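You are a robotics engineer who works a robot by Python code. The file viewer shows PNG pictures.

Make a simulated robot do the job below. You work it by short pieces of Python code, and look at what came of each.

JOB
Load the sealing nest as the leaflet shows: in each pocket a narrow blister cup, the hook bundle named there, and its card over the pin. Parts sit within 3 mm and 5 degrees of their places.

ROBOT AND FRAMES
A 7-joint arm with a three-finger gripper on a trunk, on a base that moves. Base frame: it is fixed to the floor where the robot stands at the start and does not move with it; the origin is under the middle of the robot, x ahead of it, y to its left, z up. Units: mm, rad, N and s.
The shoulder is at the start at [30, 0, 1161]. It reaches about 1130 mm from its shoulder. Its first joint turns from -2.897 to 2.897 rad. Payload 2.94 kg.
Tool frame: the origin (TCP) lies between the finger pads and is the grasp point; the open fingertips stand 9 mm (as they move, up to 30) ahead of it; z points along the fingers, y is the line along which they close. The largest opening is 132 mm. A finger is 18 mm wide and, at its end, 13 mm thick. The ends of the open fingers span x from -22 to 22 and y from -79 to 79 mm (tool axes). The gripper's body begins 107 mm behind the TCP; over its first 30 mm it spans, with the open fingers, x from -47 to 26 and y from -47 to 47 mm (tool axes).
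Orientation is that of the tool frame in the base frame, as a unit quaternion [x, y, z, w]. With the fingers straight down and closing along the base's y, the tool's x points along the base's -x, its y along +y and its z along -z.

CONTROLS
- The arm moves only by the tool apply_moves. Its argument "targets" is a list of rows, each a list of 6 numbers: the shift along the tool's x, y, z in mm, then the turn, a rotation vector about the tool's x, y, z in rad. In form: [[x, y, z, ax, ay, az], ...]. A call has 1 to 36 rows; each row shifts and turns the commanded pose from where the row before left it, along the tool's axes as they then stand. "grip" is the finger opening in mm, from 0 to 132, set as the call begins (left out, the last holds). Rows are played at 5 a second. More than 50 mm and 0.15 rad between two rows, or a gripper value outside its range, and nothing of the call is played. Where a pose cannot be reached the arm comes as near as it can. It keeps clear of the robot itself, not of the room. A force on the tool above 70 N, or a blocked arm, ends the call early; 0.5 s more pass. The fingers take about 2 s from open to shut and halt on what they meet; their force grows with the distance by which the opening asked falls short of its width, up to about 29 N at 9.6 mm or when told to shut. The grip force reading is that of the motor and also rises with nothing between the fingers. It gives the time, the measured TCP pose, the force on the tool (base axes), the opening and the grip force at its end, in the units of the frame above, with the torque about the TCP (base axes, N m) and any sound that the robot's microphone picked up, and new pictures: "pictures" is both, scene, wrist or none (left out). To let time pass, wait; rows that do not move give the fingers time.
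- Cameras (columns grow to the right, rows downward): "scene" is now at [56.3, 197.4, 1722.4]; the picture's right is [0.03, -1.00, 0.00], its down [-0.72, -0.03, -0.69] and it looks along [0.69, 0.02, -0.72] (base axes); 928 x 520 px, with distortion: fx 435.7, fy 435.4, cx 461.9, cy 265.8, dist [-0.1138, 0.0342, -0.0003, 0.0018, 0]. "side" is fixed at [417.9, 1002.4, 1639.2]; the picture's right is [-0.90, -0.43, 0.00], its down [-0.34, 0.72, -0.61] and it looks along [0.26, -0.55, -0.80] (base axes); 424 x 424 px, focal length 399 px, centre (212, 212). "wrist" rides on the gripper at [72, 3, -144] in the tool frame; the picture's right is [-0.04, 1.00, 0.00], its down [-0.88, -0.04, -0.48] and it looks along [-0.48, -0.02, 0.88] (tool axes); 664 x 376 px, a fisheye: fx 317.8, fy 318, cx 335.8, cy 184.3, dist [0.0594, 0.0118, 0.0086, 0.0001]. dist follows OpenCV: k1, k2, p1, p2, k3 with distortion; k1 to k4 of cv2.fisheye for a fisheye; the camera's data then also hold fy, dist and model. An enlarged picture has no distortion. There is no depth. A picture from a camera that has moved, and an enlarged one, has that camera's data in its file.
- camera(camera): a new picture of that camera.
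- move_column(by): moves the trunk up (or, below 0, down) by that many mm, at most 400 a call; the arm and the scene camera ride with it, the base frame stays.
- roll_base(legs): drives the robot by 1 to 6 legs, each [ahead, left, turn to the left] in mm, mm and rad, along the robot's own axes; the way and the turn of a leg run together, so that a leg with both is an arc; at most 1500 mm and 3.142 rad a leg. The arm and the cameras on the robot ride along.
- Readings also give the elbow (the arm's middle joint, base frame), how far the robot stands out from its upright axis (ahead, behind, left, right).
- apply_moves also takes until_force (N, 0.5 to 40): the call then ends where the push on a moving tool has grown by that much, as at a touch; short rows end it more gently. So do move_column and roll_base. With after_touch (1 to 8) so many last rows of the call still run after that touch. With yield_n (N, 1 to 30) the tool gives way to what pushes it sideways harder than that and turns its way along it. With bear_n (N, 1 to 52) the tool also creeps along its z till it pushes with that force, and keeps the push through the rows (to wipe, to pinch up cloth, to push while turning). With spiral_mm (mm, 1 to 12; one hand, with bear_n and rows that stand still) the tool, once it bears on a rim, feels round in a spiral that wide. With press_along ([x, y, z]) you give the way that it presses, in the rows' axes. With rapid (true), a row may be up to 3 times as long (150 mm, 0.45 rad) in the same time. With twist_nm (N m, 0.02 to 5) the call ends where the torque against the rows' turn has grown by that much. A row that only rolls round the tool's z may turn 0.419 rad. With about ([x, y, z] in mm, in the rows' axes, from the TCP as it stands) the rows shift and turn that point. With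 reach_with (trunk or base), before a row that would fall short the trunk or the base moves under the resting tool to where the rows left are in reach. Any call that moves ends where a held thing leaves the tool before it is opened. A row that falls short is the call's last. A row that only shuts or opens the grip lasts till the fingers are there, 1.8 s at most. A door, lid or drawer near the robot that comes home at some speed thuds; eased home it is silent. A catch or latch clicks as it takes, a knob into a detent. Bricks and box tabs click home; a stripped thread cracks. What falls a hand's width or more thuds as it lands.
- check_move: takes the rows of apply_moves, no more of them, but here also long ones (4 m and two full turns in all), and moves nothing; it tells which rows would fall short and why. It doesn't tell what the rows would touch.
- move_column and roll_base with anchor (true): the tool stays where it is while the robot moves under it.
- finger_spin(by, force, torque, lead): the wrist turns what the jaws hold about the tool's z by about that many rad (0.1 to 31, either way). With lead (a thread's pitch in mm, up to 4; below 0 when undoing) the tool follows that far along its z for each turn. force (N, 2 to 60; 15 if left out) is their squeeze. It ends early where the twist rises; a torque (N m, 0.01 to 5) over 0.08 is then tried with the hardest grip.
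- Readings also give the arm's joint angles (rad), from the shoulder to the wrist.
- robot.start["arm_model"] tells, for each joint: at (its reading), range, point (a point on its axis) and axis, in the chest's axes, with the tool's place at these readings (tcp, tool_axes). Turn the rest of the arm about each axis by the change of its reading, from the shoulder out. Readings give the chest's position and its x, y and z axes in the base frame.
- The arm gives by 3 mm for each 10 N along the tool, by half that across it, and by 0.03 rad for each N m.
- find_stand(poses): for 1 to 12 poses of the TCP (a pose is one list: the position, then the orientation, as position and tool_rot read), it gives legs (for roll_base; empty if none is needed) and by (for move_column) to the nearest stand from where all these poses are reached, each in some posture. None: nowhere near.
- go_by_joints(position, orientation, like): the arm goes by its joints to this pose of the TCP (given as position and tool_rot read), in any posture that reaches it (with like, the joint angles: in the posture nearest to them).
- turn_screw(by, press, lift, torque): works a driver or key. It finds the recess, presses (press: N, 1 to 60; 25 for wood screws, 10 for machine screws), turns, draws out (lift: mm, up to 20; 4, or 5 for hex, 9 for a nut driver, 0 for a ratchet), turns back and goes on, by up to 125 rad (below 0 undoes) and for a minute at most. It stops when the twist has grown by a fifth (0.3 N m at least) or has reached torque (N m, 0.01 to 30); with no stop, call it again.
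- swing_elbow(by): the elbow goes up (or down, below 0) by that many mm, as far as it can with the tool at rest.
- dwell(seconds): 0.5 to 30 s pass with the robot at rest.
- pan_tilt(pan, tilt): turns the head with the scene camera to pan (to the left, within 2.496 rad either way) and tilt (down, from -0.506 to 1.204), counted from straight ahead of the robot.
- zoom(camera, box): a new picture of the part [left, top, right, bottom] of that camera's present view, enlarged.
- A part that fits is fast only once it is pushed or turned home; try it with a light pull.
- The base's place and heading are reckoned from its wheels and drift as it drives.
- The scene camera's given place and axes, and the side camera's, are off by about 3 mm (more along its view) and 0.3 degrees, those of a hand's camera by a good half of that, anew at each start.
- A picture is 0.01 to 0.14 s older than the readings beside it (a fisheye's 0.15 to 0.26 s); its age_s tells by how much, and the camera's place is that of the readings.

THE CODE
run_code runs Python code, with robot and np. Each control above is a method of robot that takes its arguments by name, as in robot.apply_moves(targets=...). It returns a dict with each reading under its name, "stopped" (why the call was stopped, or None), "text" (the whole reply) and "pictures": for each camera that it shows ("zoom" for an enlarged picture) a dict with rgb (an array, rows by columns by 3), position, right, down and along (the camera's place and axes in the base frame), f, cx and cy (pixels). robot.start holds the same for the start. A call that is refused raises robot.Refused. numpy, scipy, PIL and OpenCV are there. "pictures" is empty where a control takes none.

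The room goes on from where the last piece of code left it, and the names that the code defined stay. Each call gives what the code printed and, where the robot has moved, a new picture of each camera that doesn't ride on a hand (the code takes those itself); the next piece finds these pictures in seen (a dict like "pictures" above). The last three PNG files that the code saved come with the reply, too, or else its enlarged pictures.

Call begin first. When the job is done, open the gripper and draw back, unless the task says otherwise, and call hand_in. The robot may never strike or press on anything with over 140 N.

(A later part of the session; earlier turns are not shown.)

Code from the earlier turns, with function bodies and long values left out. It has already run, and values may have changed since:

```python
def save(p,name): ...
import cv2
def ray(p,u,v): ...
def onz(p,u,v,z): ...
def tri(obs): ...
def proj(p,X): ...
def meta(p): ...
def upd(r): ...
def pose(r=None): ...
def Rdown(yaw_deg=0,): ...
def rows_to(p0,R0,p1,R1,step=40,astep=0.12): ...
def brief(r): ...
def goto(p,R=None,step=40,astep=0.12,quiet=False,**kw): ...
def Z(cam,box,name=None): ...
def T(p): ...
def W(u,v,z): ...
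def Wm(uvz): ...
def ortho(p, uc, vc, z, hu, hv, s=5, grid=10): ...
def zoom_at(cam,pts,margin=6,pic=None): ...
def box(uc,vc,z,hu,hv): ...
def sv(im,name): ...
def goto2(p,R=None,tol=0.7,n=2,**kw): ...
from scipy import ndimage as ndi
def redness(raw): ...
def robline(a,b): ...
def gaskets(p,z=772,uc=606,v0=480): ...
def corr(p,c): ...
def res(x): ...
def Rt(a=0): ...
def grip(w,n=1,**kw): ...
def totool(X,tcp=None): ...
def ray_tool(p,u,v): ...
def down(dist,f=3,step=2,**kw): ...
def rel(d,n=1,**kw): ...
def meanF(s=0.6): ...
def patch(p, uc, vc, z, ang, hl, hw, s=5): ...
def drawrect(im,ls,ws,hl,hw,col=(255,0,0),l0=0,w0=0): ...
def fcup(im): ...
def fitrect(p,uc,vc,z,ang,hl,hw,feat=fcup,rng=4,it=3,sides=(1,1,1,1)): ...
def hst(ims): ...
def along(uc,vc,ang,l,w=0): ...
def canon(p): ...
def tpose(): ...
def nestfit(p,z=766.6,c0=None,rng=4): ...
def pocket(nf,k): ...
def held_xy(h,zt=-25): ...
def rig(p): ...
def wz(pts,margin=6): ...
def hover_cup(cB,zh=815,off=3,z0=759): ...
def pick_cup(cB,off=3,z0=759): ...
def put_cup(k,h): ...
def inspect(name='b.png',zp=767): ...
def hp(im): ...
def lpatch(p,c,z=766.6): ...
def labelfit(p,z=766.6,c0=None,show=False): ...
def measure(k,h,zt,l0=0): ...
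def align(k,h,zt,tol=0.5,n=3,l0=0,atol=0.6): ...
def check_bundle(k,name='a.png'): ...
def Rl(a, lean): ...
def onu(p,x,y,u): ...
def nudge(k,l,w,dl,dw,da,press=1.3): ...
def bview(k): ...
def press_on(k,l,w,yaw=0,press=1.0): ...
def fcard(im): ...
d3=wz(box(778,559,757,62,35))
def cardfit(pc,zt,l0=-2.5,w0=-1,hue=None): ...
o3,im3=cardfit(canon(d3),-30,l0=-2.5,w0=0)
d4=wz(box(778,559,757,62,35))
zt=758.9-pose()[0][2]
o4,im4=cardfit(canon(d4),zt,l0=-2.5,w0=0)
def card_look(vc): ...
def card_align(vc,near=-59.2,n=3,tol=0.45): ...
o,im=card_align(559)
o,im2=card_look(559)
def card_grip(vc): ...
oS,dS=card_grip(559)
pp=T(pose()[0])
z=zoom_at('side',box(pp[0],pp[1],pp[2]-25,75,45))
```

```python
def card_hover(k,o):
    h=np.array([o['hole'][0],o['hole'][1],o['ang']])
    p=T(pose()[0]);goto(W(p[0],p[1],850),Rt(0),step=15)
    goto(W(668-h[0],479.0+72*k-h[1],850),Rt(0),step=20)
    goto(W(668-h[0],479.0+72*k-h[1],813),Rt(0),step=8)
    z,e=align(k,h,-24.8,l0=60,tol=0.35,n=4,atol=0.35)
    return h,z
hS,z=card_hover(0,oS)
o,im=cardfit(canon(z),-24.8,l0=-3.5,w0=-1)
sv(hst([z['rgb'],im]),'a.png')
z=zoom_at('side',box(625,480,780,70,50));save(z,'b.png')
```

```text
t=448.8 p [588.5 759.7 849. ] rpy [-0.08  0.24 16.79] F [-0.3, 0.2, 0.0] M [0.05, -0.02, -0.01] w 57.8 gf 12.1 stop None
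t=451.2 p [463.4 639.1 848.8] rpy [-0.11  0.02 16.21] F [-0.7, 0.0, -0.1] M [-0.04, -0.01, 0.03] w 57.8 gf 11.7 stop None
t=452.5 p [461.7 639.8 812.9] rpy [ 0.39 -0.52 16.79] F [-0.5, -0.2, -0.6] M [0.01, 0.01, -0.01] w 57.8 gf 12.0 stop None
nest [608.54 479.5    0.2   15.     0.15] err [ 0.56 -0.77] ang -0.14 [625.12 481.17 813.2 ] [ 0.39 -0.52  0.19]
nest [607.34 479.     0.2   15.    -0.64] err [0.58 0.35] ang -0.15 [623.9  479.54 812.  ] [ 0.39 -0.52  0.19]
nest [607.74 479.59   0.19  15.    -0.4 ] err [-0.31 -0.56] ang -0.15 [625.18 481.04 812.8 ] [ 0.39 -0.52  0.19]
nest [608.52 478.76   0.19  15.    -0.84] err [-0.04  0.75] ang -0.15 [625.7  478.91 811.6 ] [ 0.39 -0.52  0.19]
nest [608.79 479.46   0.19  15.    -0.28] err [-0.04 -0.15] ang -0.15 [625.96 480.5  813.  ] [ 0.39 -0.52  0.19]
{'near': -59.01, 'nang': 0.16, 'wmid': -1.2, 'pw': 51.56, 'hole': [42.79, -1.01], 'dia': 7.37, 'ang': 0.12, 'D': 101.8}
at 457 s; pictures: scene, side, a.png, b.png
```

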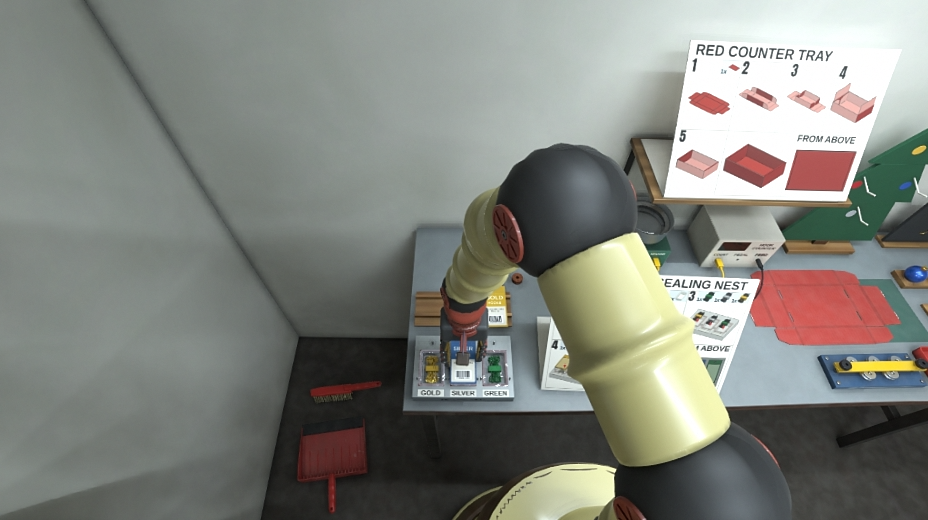

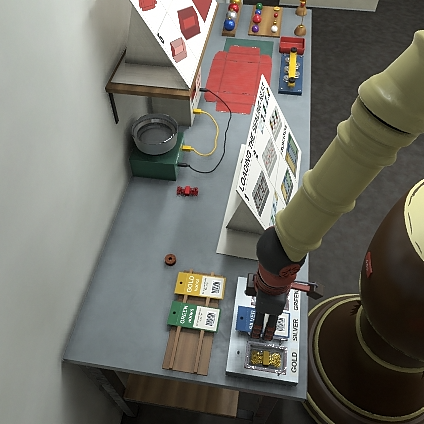

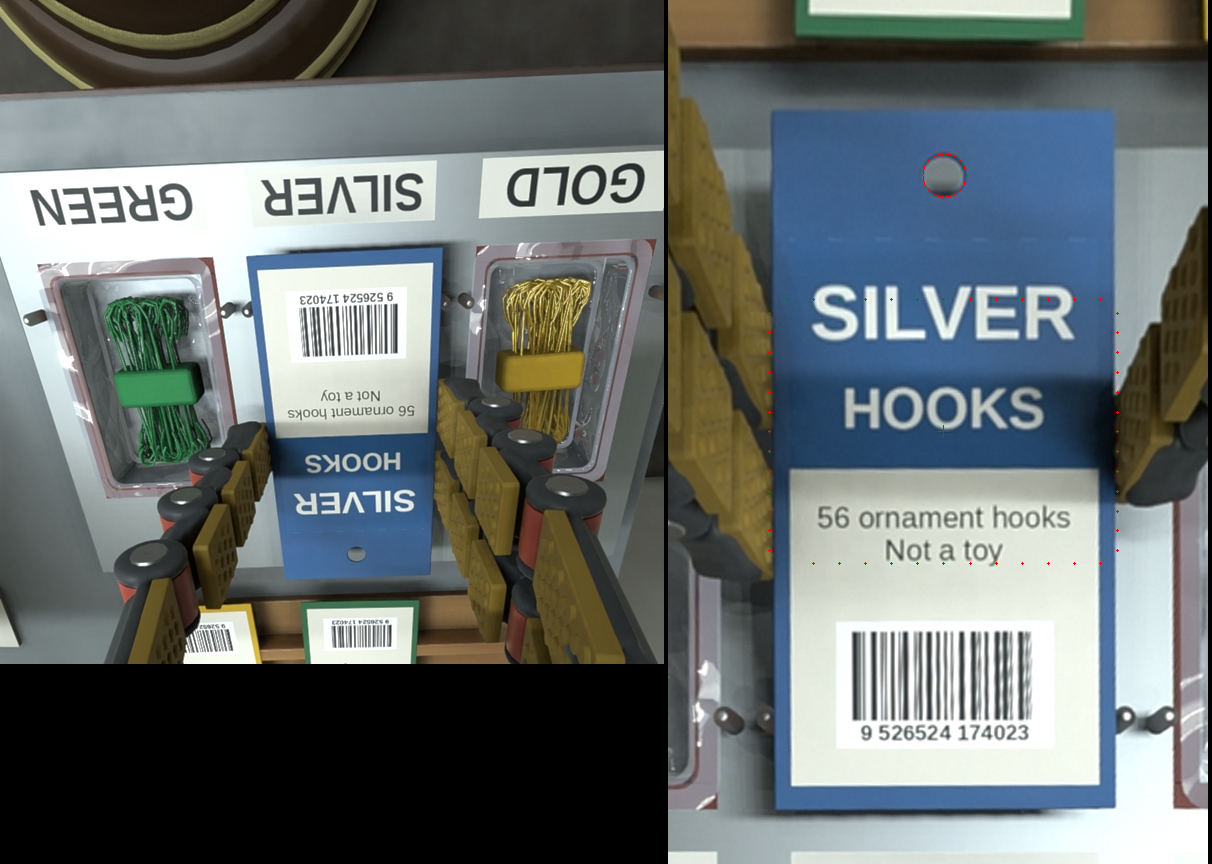

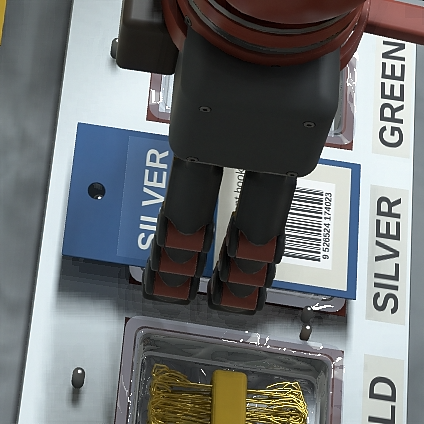

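```python
def hole_view(h):
    p=T(pose()[0]);hx=held_xy(h,-24.8)
    d=wz(box(hx[0],hx[1],hx[2],14,14));im,ls,ws=patch(canon(d),h[0],h[1],-24.8,0,14,14,14)
    s=zoom_at('side',box(hx[0],hx[1],hx[2],25,25))
    return hst([im,s['rgb']])
r=down(pose()[0][2]-806.0,2.5,0.8)
z,e=align(0,hS,-24.8,l0=60,tol=0.45,n=3,atol=0.4)
sv(hole_view(hS),'a.png')
```

```text
t=459.3 p [462.5 636.9 805.4] rpy [ 0.4  -0.41 16.79] F [0.0, 0.1, -0.1] M [0.01, -0.01, -0.02] w 57.8 gf 11.9 stop None
nest [608.46 477.36   0.2   15.    -0.23] err [0.23 0.09] ang -0.14 [625.37 478.17 805.5 ] [ 0.39 -0.52  0.19]
at 460 s; pictures: scene, side, a.png
```

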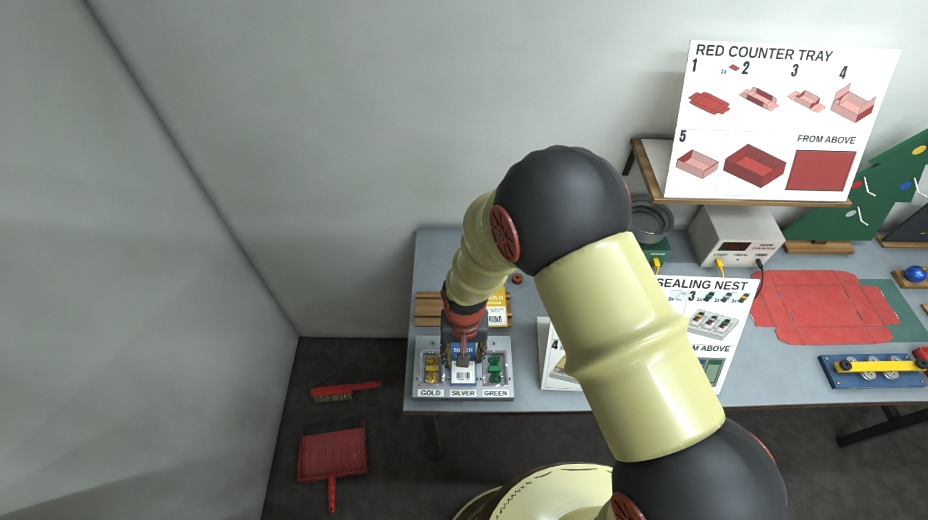

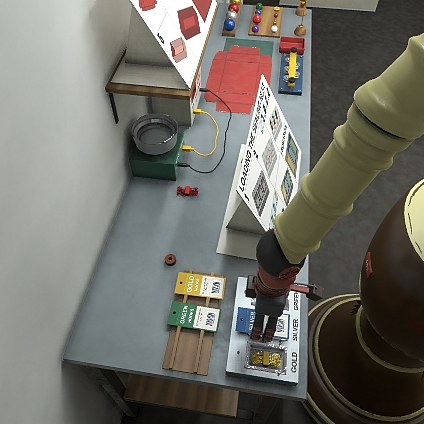

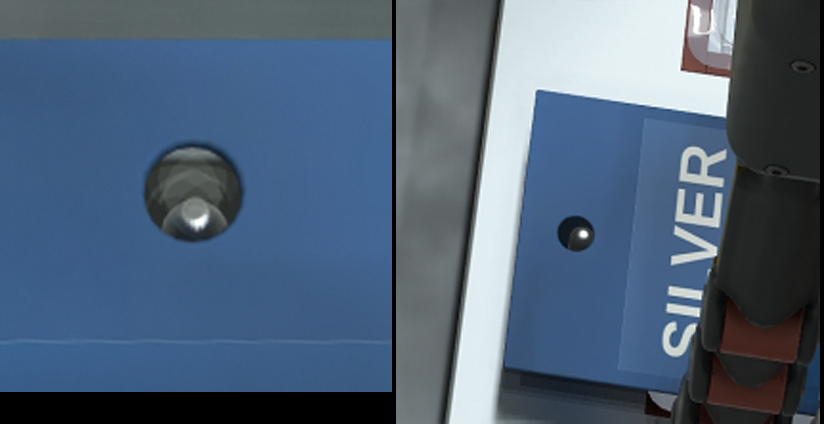

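```python
r=down(pose()[0][2]-798.8,2.5,0.6);print(meanF())
z,nf,e,ea=measure(0,hS,-24.8,60)
o,im=cardfit(canon(z),-24.8,l0=-3.5,w0=-1)
sv(hst([z['rgb'],im]),'b.png')
sv(hole_view(hS),'a.png')
```

```text
t=461.2 p [461.9 638.7 804.6] rpy [ 0.39 -0.52 16.79] F [-0.9, 0.7, -0.3] M [-0.02, -0.03, -0.02] w 57.8 gf 11.1 stop stopped in row 4: the force on the tool changed by as much as was asked; the commanded pose now lies on the row's line, as far along as the tool got
[-0.6  0.3  0.1]
nest [608.11 479.6    0.19  15.    -0.26] err [0.22 0.34] ang -0.15 [625.02 480.15 804.7 ] [ 0.39 -0.52  0.19]
{'near': -59.04, 'nang': 0.14, 'wmid': -1.21, 'pw': 51.51, 'hole': [42.96, -0.94], 'dia': 7.32, 'ang': 0.17, 'D': 102.0}
at 462 s; pictures: scene, side, b.png, a.png
```

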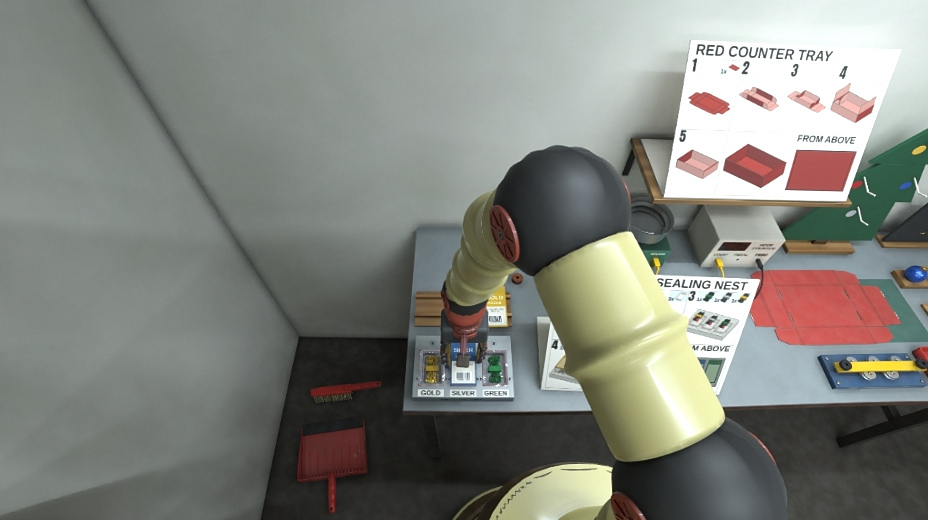

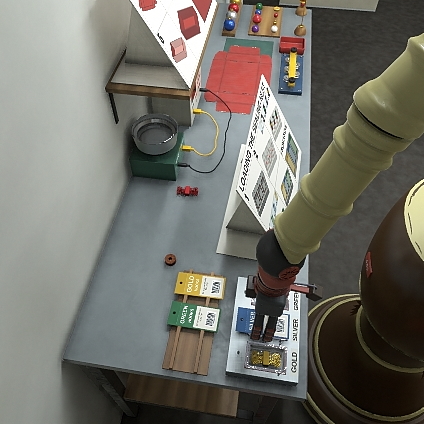

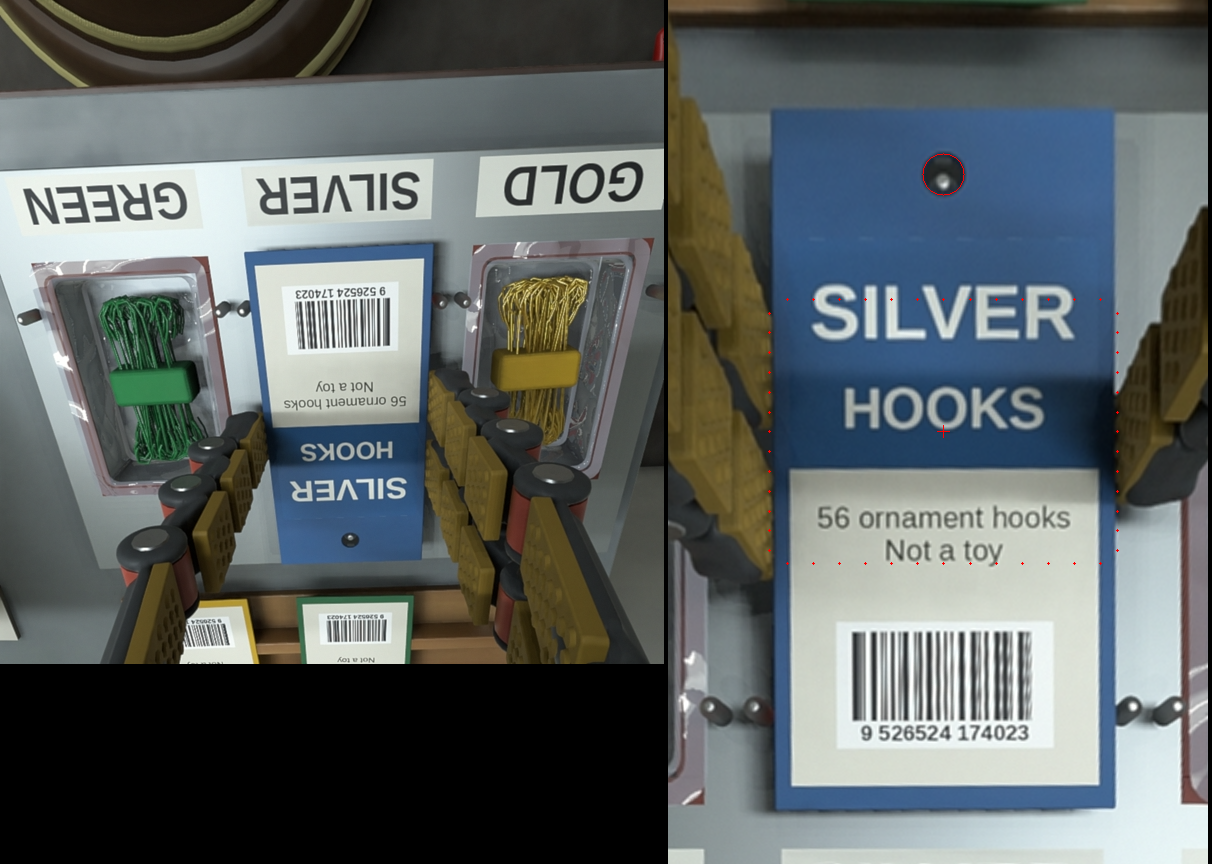

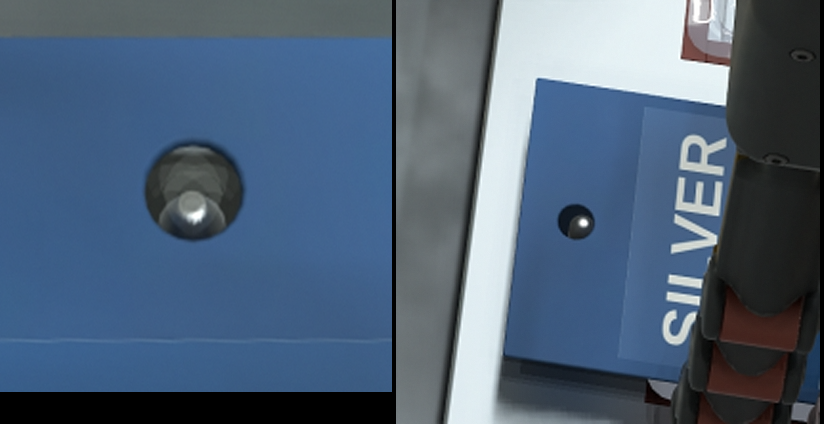

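```python
def hole_view(h):
    p=T(pose()[0]);hx=held_xy(h,-24.8)
    d=wz(box(hx[0],hx[1],hx[2],14,14));im,ls,ws=patch(canon(d),h[0],h[1],-24.8,0,10,10,20)
    s=zoom_at('side',box(hx[0],hx[1],hx[2],25,25))
    im2,_,_=patch(s,hx[0]+1,hx[1]+3,hx[2],0,12,12,16)
    return hst([im,im2])
i0=hole_view(hS)
rel([0,0,0.8]);rel([-0.8,0,0])
z,nf,e,ea=measure(0,hS,-24.8,60)
i1=hole_view(hS)
sv(np.vstack([i0,i1]),'a.png')
```

```text
nest [607.74 479.47   0.2   15.     0.84] err [-0.17 -0.2 ] ang -0.14 [625.04 480.56 807.4 ] [ 0.39 -0.52  0.19]
at 464 s; pictures: scene, side, a.png
```

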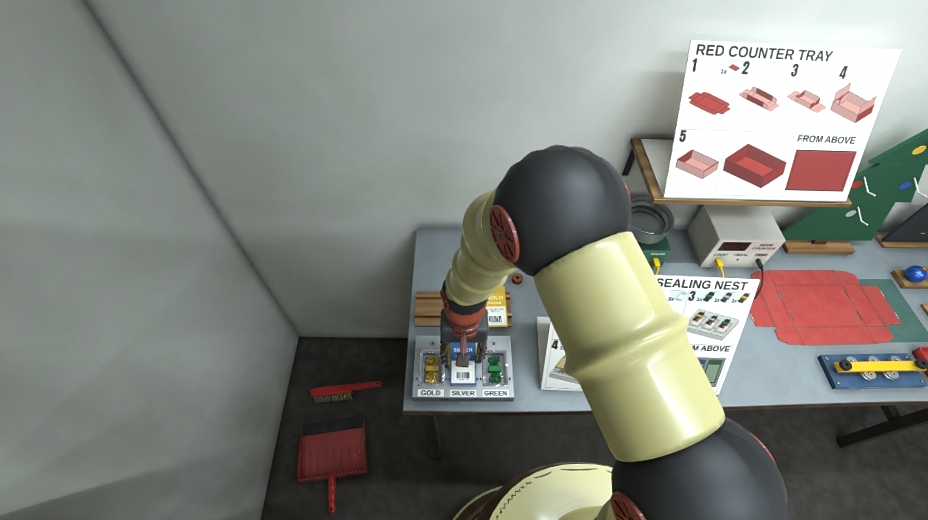

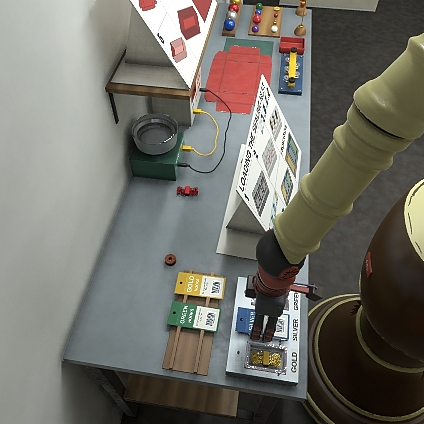

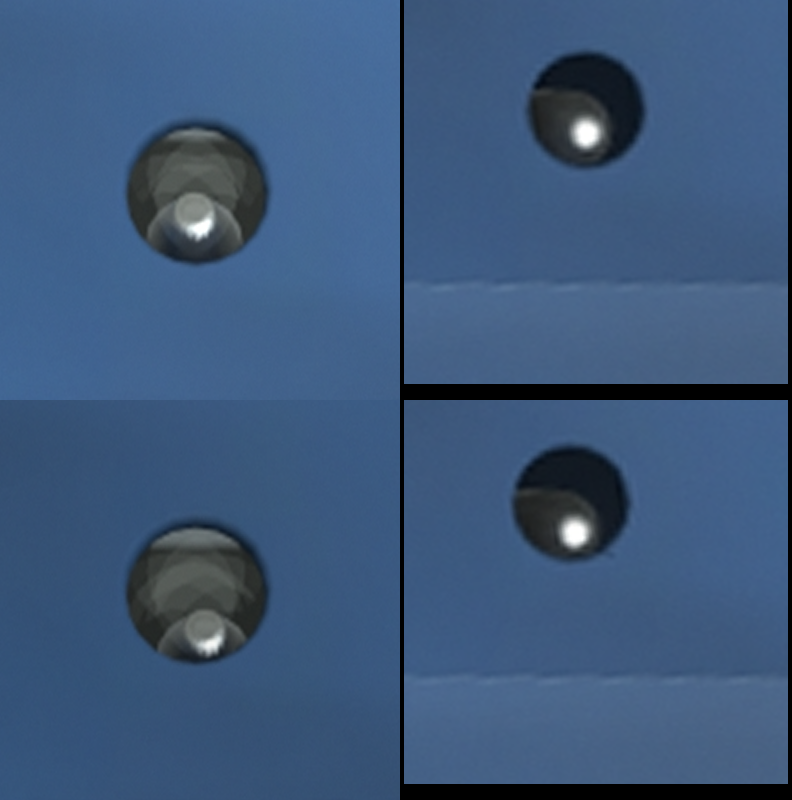

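```python
L0=58.5
z,e=align(0,hS,-24.8,l0=L0,tol=0.35,n=4,atol=0.4)
i0=hole_view(hS)
r=down(2.5,2.5,0.5)
z,nf,e,ea=measure(0,hS,-24.8,L0)
i1=hole_view(hS)
sv(np.vstack([i0,i1]),'a.png')
```

```text
nest [607.73 479.45   0.2   15.     0.84] err [-1.68 -0.22] ang -0.14 [625.04 480.56 807.4 ] [ 0.39 -0.52  0.19]
nest [608.09 481.03   0.2   15.     0.19] err [ 0.46 -0.01] ang -0.15 [623.26 481.93 806.5 ] [ 0.39 -0.52  0.19]
nest [608.12 481.04   0.2   15.     0.24] err [ 0.49 -0.  ] ang -0.15 [623.26 481.93 806.6 ] [ 0.39 -0.52  0.19]
nest [609.21 479.88   0.19  15.    -0.1 ] err [-0.08  0.07] ang -0.15 [624.97 480.69 805.4 ] [ 0.4  -0.41  0.19]
t=468.1 p [460.3 638.8 803.8] rpy [ 0.39 -0.52 16.79] F [0.6, -0.2, -0.6] M [-0.03, -0.01, 0.02] w 57.8 gf 11.1 stop None
nest [607.93 479.4    0.19  15.    -0.04] err [-0.06 -0.07] ang -0.15 [623.62 480.36 803.6 ] [ 0.39 -0.52  0.19]
at 469 s; pictures: scene, side, a.png
```

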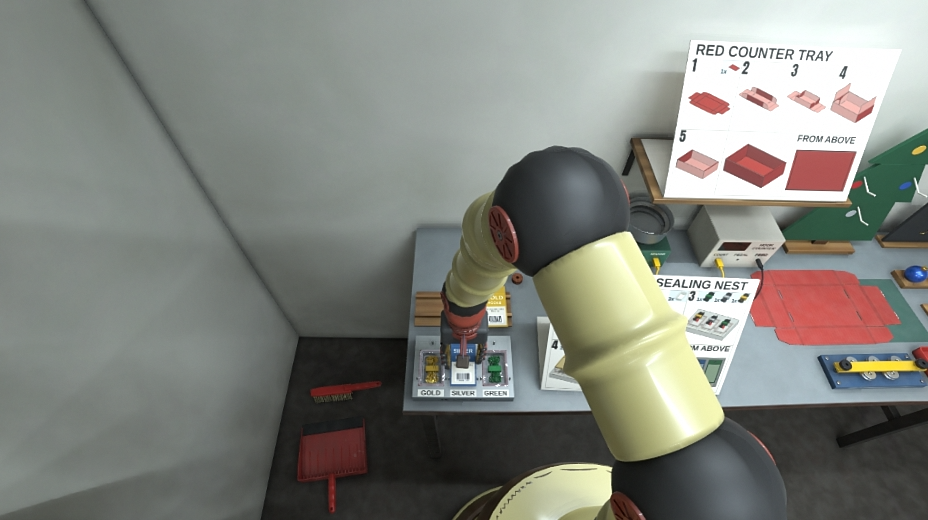

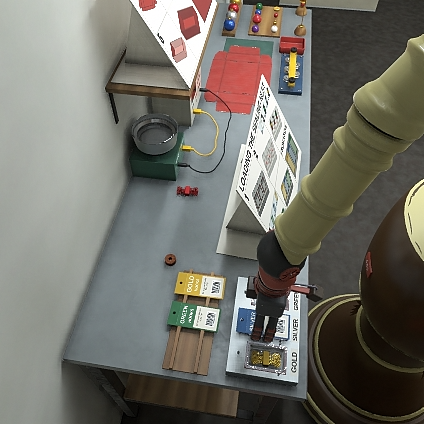

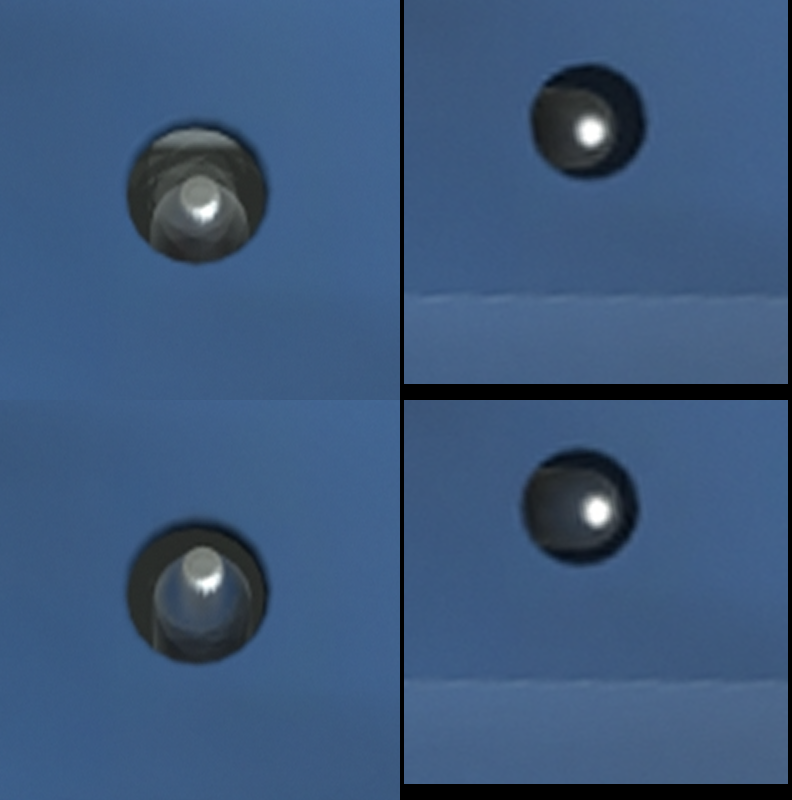

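```python
r=down(pose()[0][2]-798.5,2.5,0.5);print(meanF())
z,nf,e,ea=measure(0,hS,-24.8,L0)
o,im=cardfit(canon(z),-24.8,l0=-3.5,w0=-1)
sv(hst([z['rgb'],im]),'b.png')
sv(hole_view(hS),'a.png')
```

```text
t=471.6 p [461.3 637.1 798.9] rpy [ 0.39 -0.52 16.79] F [-0.3, -0.2, 0.6] M [-0.01, 0.0, 0.03] w 57.8 gf 11.5 stop stopped in row 11: the force on the tool changed by as much as was asked; the commanded pose now lies on the row's line, as far along as the tool got
[0.5 0.3 0.5]
nest [608.36 478.31   0.2   15.    -0.07] err [-0.09  0.44] ang -0.15 [624.09 478.76 798.9 ] [ 0.39 -0.52  0.19]
{'near': -59.07, 'nang': 0.17, 'wmid': -1.19, 'pw': 51.5, 'hole': [43.41, -0.3], 'dia': 8.65, 'ang': 0.57, 'D': 102.48}
at 473 s; pictures: scene, side, b.png, a.png
```

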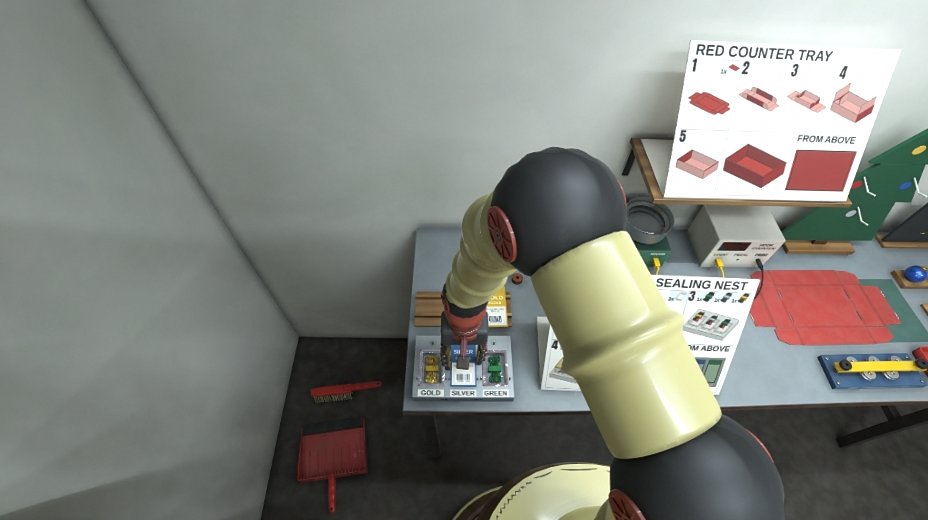

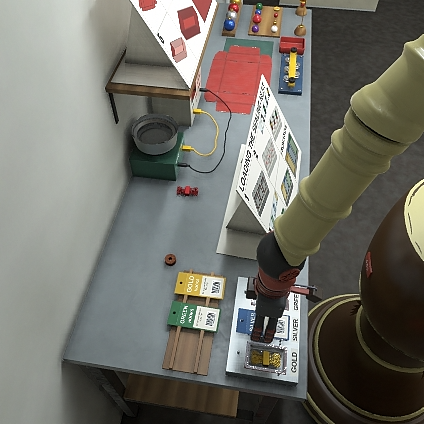

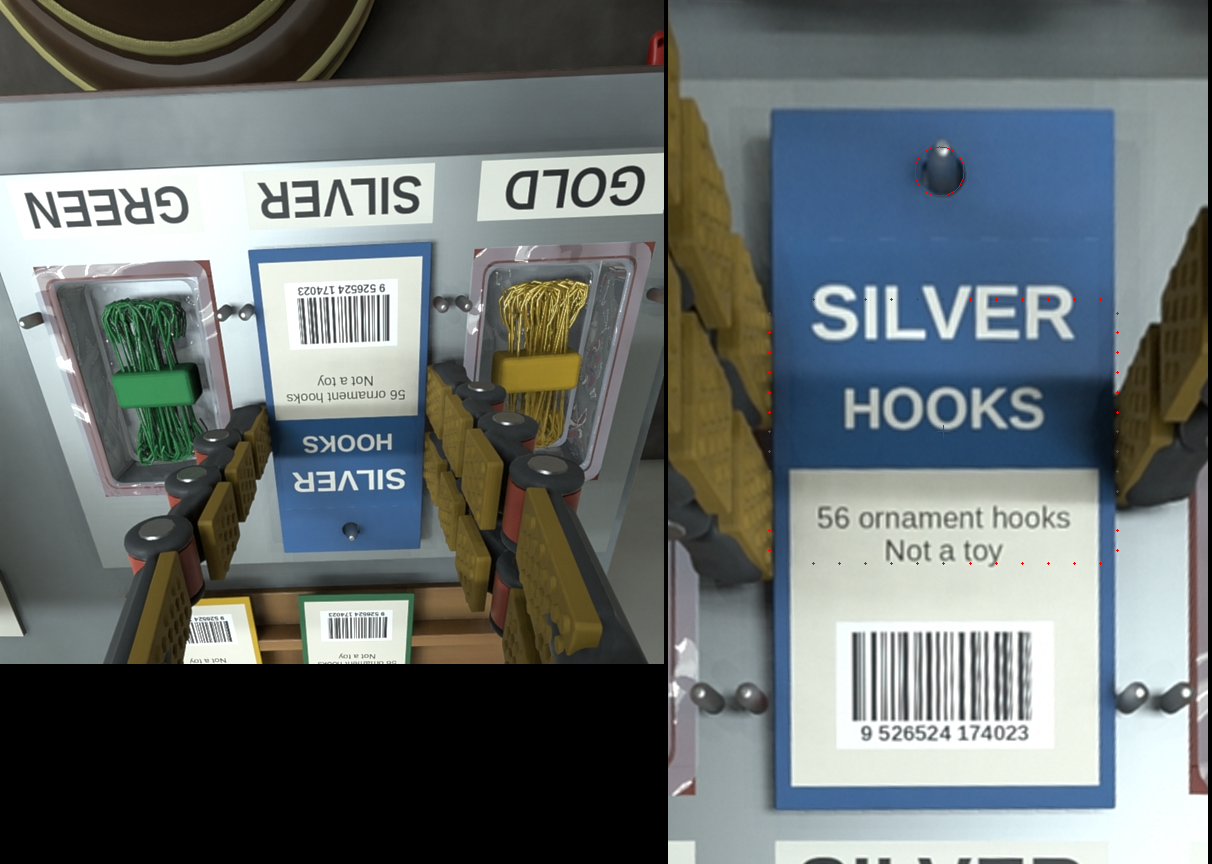

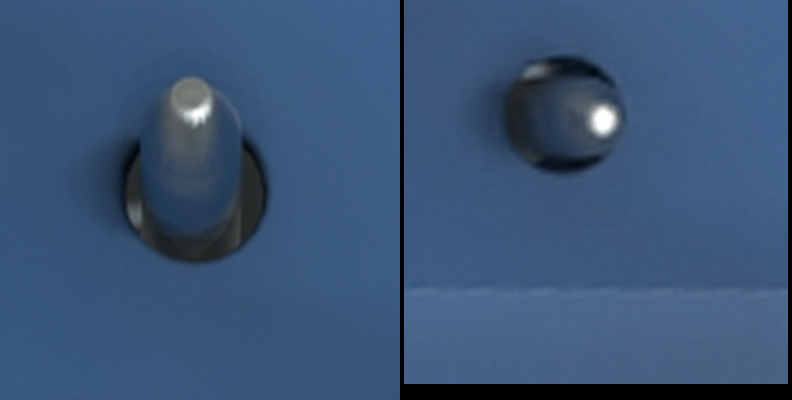

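```python
rel([0,0,0.7])
grip(61,4)
rel([0,0,10],5);rel([0,0,40],3)
goto(W(660,480,870),Rt(0),grip=100)
upd(robot.dwell(seconds=0.5))
z=wz(box(615,480,767,65,104));nf=labelfit(z);print(nf)
sv(patch(z,nf[0]+5,nf[1],769,nf[2],78,115,5)[0],'a.png')
s=zoom_at('side',box(620,480,770,75,110));save(s,'b.png')
```

```text
t=474.0 p [461.6 638.4 799.5] rpy [ 0.4  -0.41 16.68] F [-0.2, 0.6, -0.2] M [0.01, 0.0, 0.03] w 61.4 gf 0.1 stop None
t=477.6 p [494.7 646.6 868.7] rpy [-0.21  0.15 16.68] F [-1.1, 0.0, 1.1] M [-0.01, -0.01, 0.0] w 100.4 gf 0.1 stop None
[608.47 478.35   0.12  15.    -0.11]
at 478 s; pictures: scene, side, a.png, b.png
```

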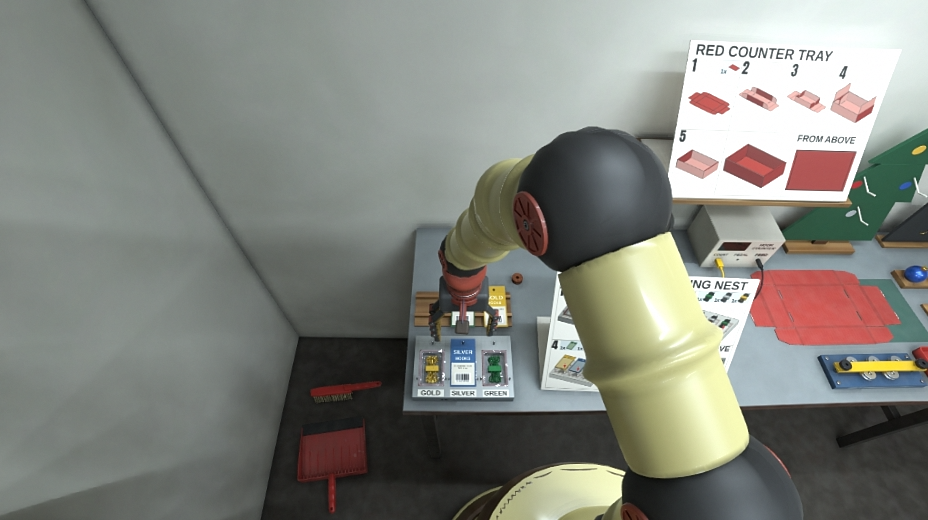

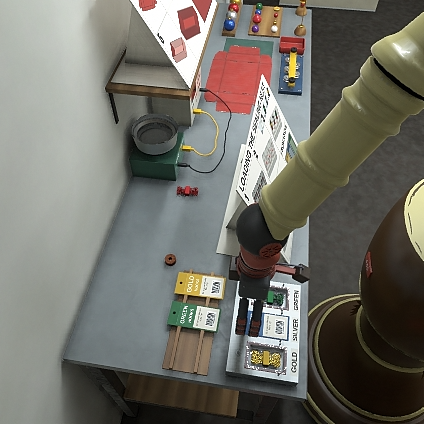

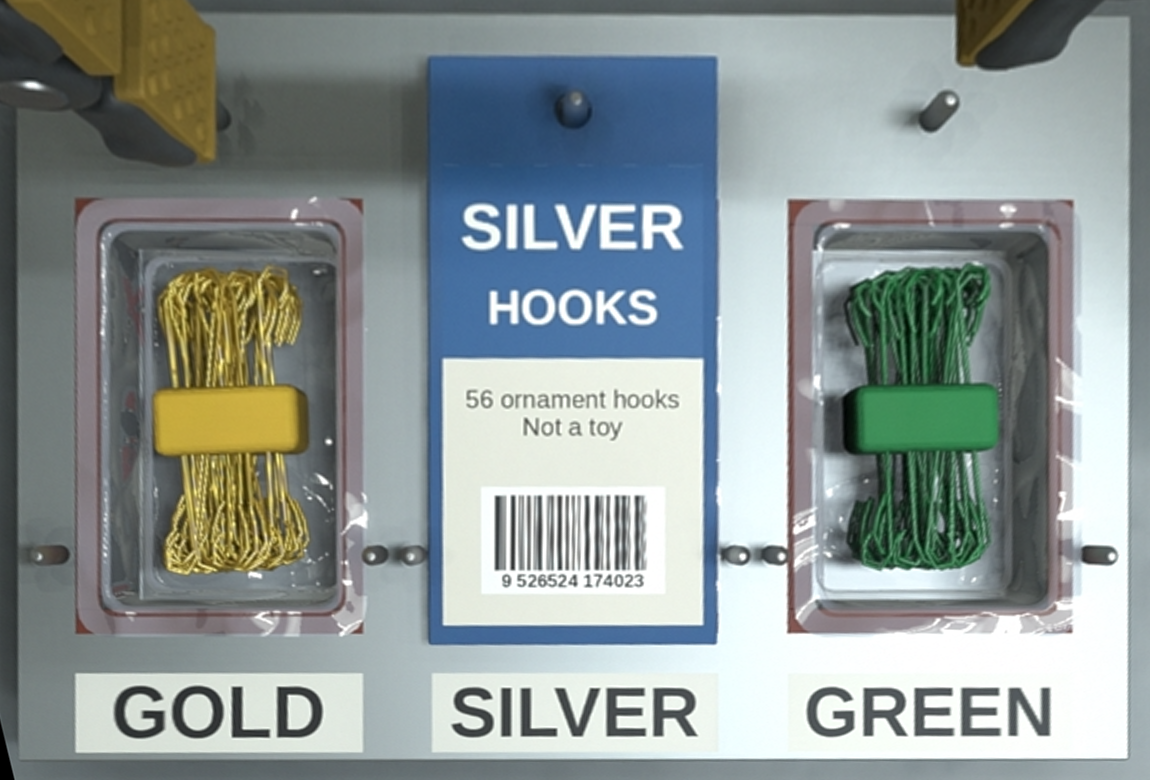

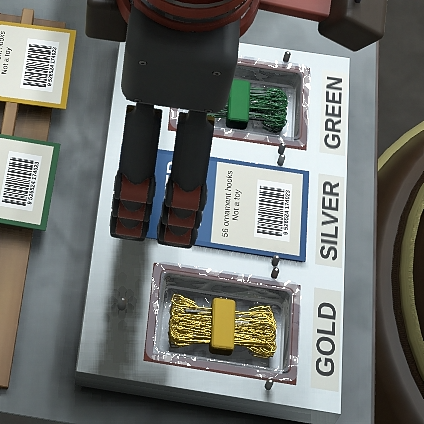

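```python
def card_approach(vc,ang,near):
    goto(W(782,vc+1,830),Rt(ang),grip=66)
    goto(W(782,vc+1,799),Rt(ang),step=10)
    o,im=card_align(vc,near,n=1,tol=0.8)
    down(pose()[0][2]-791.5,2.5,1.0)
    o,im=card_align(vc,near)
    r=down(pose()[0][2]-783.9,2.5,0.7);print(meanF())
    o,im2=card_look(vc);print(tpose())
    sv(hst([im,im2]),'a.png');return r
r=card_approach(478.5,-0.7,-58.7)
```

```text
t=479.6 p [612.3 685.6 829.7] rpy [ 0.    0.   15.74] F [0.0, 0.9, -0.9] M [0.0, 0.0, -0.03] w 66.5 gf 0.1 stop None
t=480.9 p [611.4 682.1 799. ] rpy [ 0.02  0.11 16.1 ] F [-0.4, -0.9, -0.3] M [0.01, -0.01, 0.02] w 66.5 gf 0.0 stop None
{'near': -58.57, 'nang': -0.45, 'wmid': 0.76, 'pw': 51.58, 'hole': [43.15, -0.0], 'dia': 7.02, 'ang': -0.49, 'D': 101.72}
   need 0.13 1.39 -0.49 [780.88 478.97 799.2 ] [ 0.   0.  -0.5]
{'near': -58.5, 'nang': 0.04, 'wmid': -1.27, 'pw': 51.38, 'hole': [42.94, -1.27], 'dia': 7.02, 'ang': -0.0, 'D': 101.45}
   need 0.2 -0.27 -0.0 [781.04 480.91 799.  ] [-0.1   0.13 -0.97]
t=484.5 p [613.1 682.4 792.5] rpy [-0.1   0.13 15.63] F [0.0, 0.4, -1.0] M [-0.02, 0.0, 0.01] w 66.5 gf 0.0 stop None
{'near': -58.5, 'nang': 0.03, 'wmid': -0.66, 'pw': 51.46, 'hole': [43.1, -0.65], 'dia': 7.05, 'ang': 0.01, 'D': 101.6}
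   need 0.2 0.35 0.01 [782.63 478.87 792.8 ] [-0.1   0.13 -0.97]
t=488.1 p [612.4 682.4 782.4] rpy [-0.1   0.13 15.63] F [-0.8, -0.2, -0.8] M [0.02, 0.0, 0.0] w 66.5 gf 0.1 stop None
[-0.2  1.   0. ]
{'near': -58.72, 'nang': 0.06, 'wmid': -1.07, 'pw': 51.29, 'hole': [42.36, -1.1], 'dia': 6.83, 'ang': -0.02, 'D': 101.07}
(array([781.71, 478.94, 782.5 ]), array([-0.1 ,  0.13, -0.97]))
at 489 s; pictures: scene, side, a.png
```

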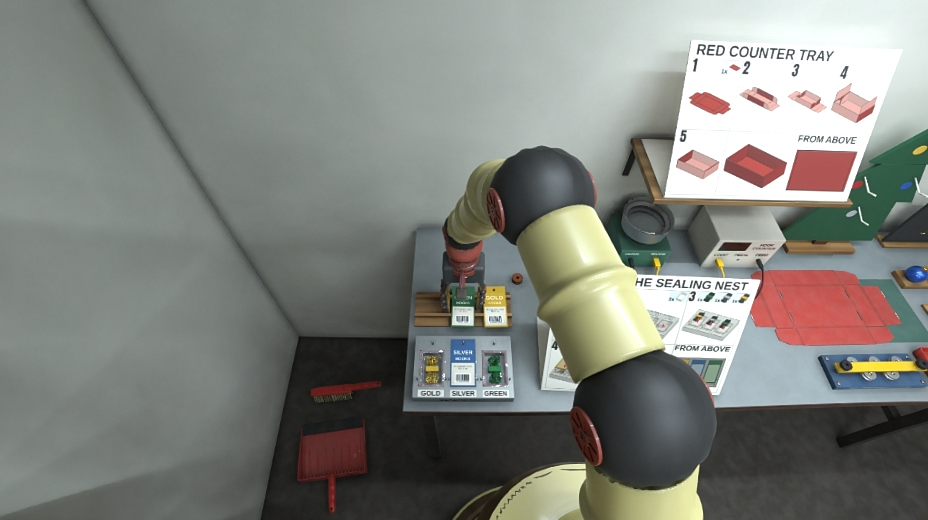

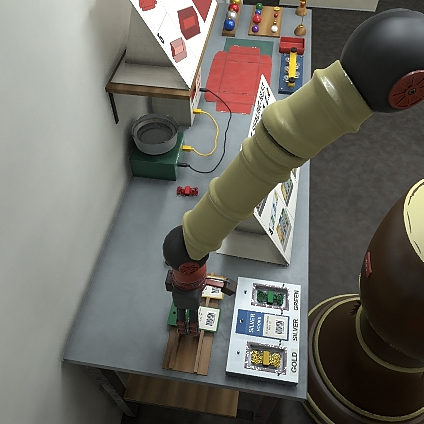

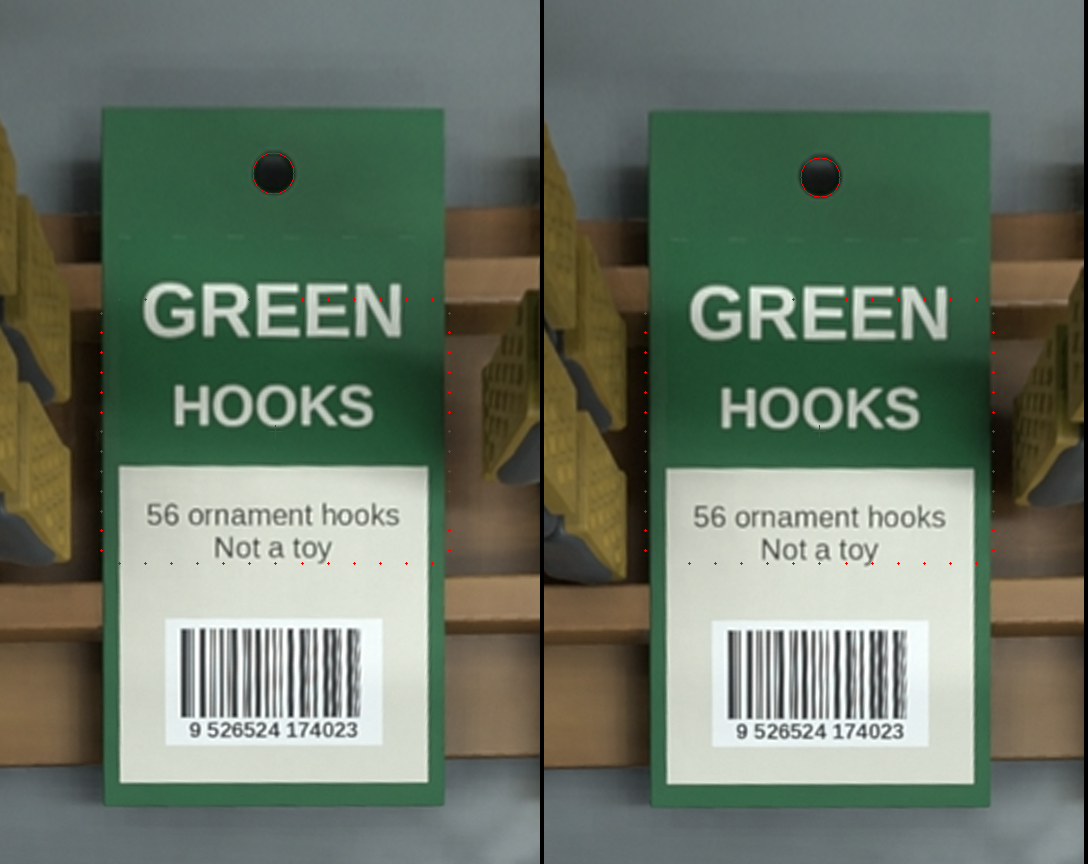

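```python
def card_grip(vc):
    grip(60.5,2);grip(54.8,4)
    r=rel([0,0,8],5,until_force=4);brief(r)
    assert r['stopped'] is None
    r=rel([0,0,30],3);brief(r)
    upd(robot.dwell(seconds=0.5))
    p=T(pose()[0]);d=wz(box(p[0]-3,p[1],p[2]-25,62,35))
    o,im=cardfit(canon(d),-24.8,l0=-3.5,w0=-1)
    sv(hst([d['rgb'],im]),'c.png');return o,d
def card_hover(k,o):
    # hole place from the near edge, which lies right under the camera
    h=np.array([o['near']+101.67,o['hole'][1],o['ang']])
    p=T(pose()[0]);goto(W(p[0],p[1],850),Rt(0),step=15)
    goto(W(666.5-h[0],479.0+72*k-h[1],850),Rt(0),step=20)
    goto(W(666.5-h[0],479.0+72*k-h[1],815),Rt(0),step=8)
    z,e=align(k,h,-24.8,l0=L0,tol=0.7,n=2,atol=0.35)
    r=down(pose()[0][2]-807.5,2.5,0.8)
    z,e=align(k,h,-24.8,l0=L0,tol=0.4,n=4,atol=0.4)
    return h,z
oG,dG=card_grip(478.5)
assert abs(oG['D']-101.67)<1.2
hG,z=card_hover(-1,oG)
save(z,'b.png');sv(hole_view(hG),'a.png')
```

```text
t=490.2 p [612.2 682.  782.8] rpy [-0.2   0.26 15.63] F [-0.7, 0.0, -0.6] M [-0.02, 0.01, 0.02] w 60.6 gf 0.1 stop None
t=491.8 p [610.8 683.3 782.2] rpy [ 0.11 -0.02 15.74] F [-0.8, 0.6, -0.1] M [0.01, 0.0, 0.03] w 57.6 gf 8.8 stop None
t=493.3 p [610.9 683.3 790.9] rpy [ 0.11 -0.02 15.74] F [-0.4, -0.1, 0.2] M [0.0, 0.03, 0.01] w 57.6 gf 9.3 stop None
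t=494.3 p [611.9 682.7 820.9] rpy [ 0.11 -0.02 15.74] F [1.1, 0.2, 0.1] M [0.01, -0.02, 0.01] w 57.6 gf 8.3 stop None
{'near': -57.93, 'nang': 0.14, 'wmid': -1.18, 'pw': 51.73, 'hole': [43.72, -0.94], 'dia': 6.77, 'ang': 0.15, 'D': 101.65}
t=495.9 p [611.4 682.1 850.4] rpy [ 0.02  0.11 16.44] F [0.1, -0.8, -0.4] M [0.05, 0.0, 0.0] w 57.6 gf 9.0 stop None
t=498.2 p [480.4 569.7 850. ] rpy [-0.08  0.24 16.55] F [0.5, 0.4, 1.0] M [-0.02, 0.02, 0.0] w 57.6 gf 9.2 stop None
t=499.7 p [480.8 569.3 814.2] rpy [ 0.06 -0.36 16.55] F [-0.8, 1.0, 0.5] M [-0.04, 0.0, 0.0] w 57.6 gf 9.1 stop None
nest [608.6  479.1    0.04  10.    -0.06] err [-0.42 -0.04] ang -0.06 [623.69 408.13 813.8 ] [ 0.06 -0.36 -0.05]
t=502.1 p [480.7 569.8 808.3] rpy [ 0.06 -0.36 16.55] F [0.6, -0.7, -0.1] M [0.0, 0.0, 0.0] w 57.6 gf 9.3 stop None
nest [608.14 479.07   0.05  10.    -0.56] err [-0.21 -0.26] ang -0.06 [623.02 408.33 807.2 ] [ 0.06 -0.36 -0.05]
at 503 s; pictures: scene, side, c.png, b.png, a.png
```

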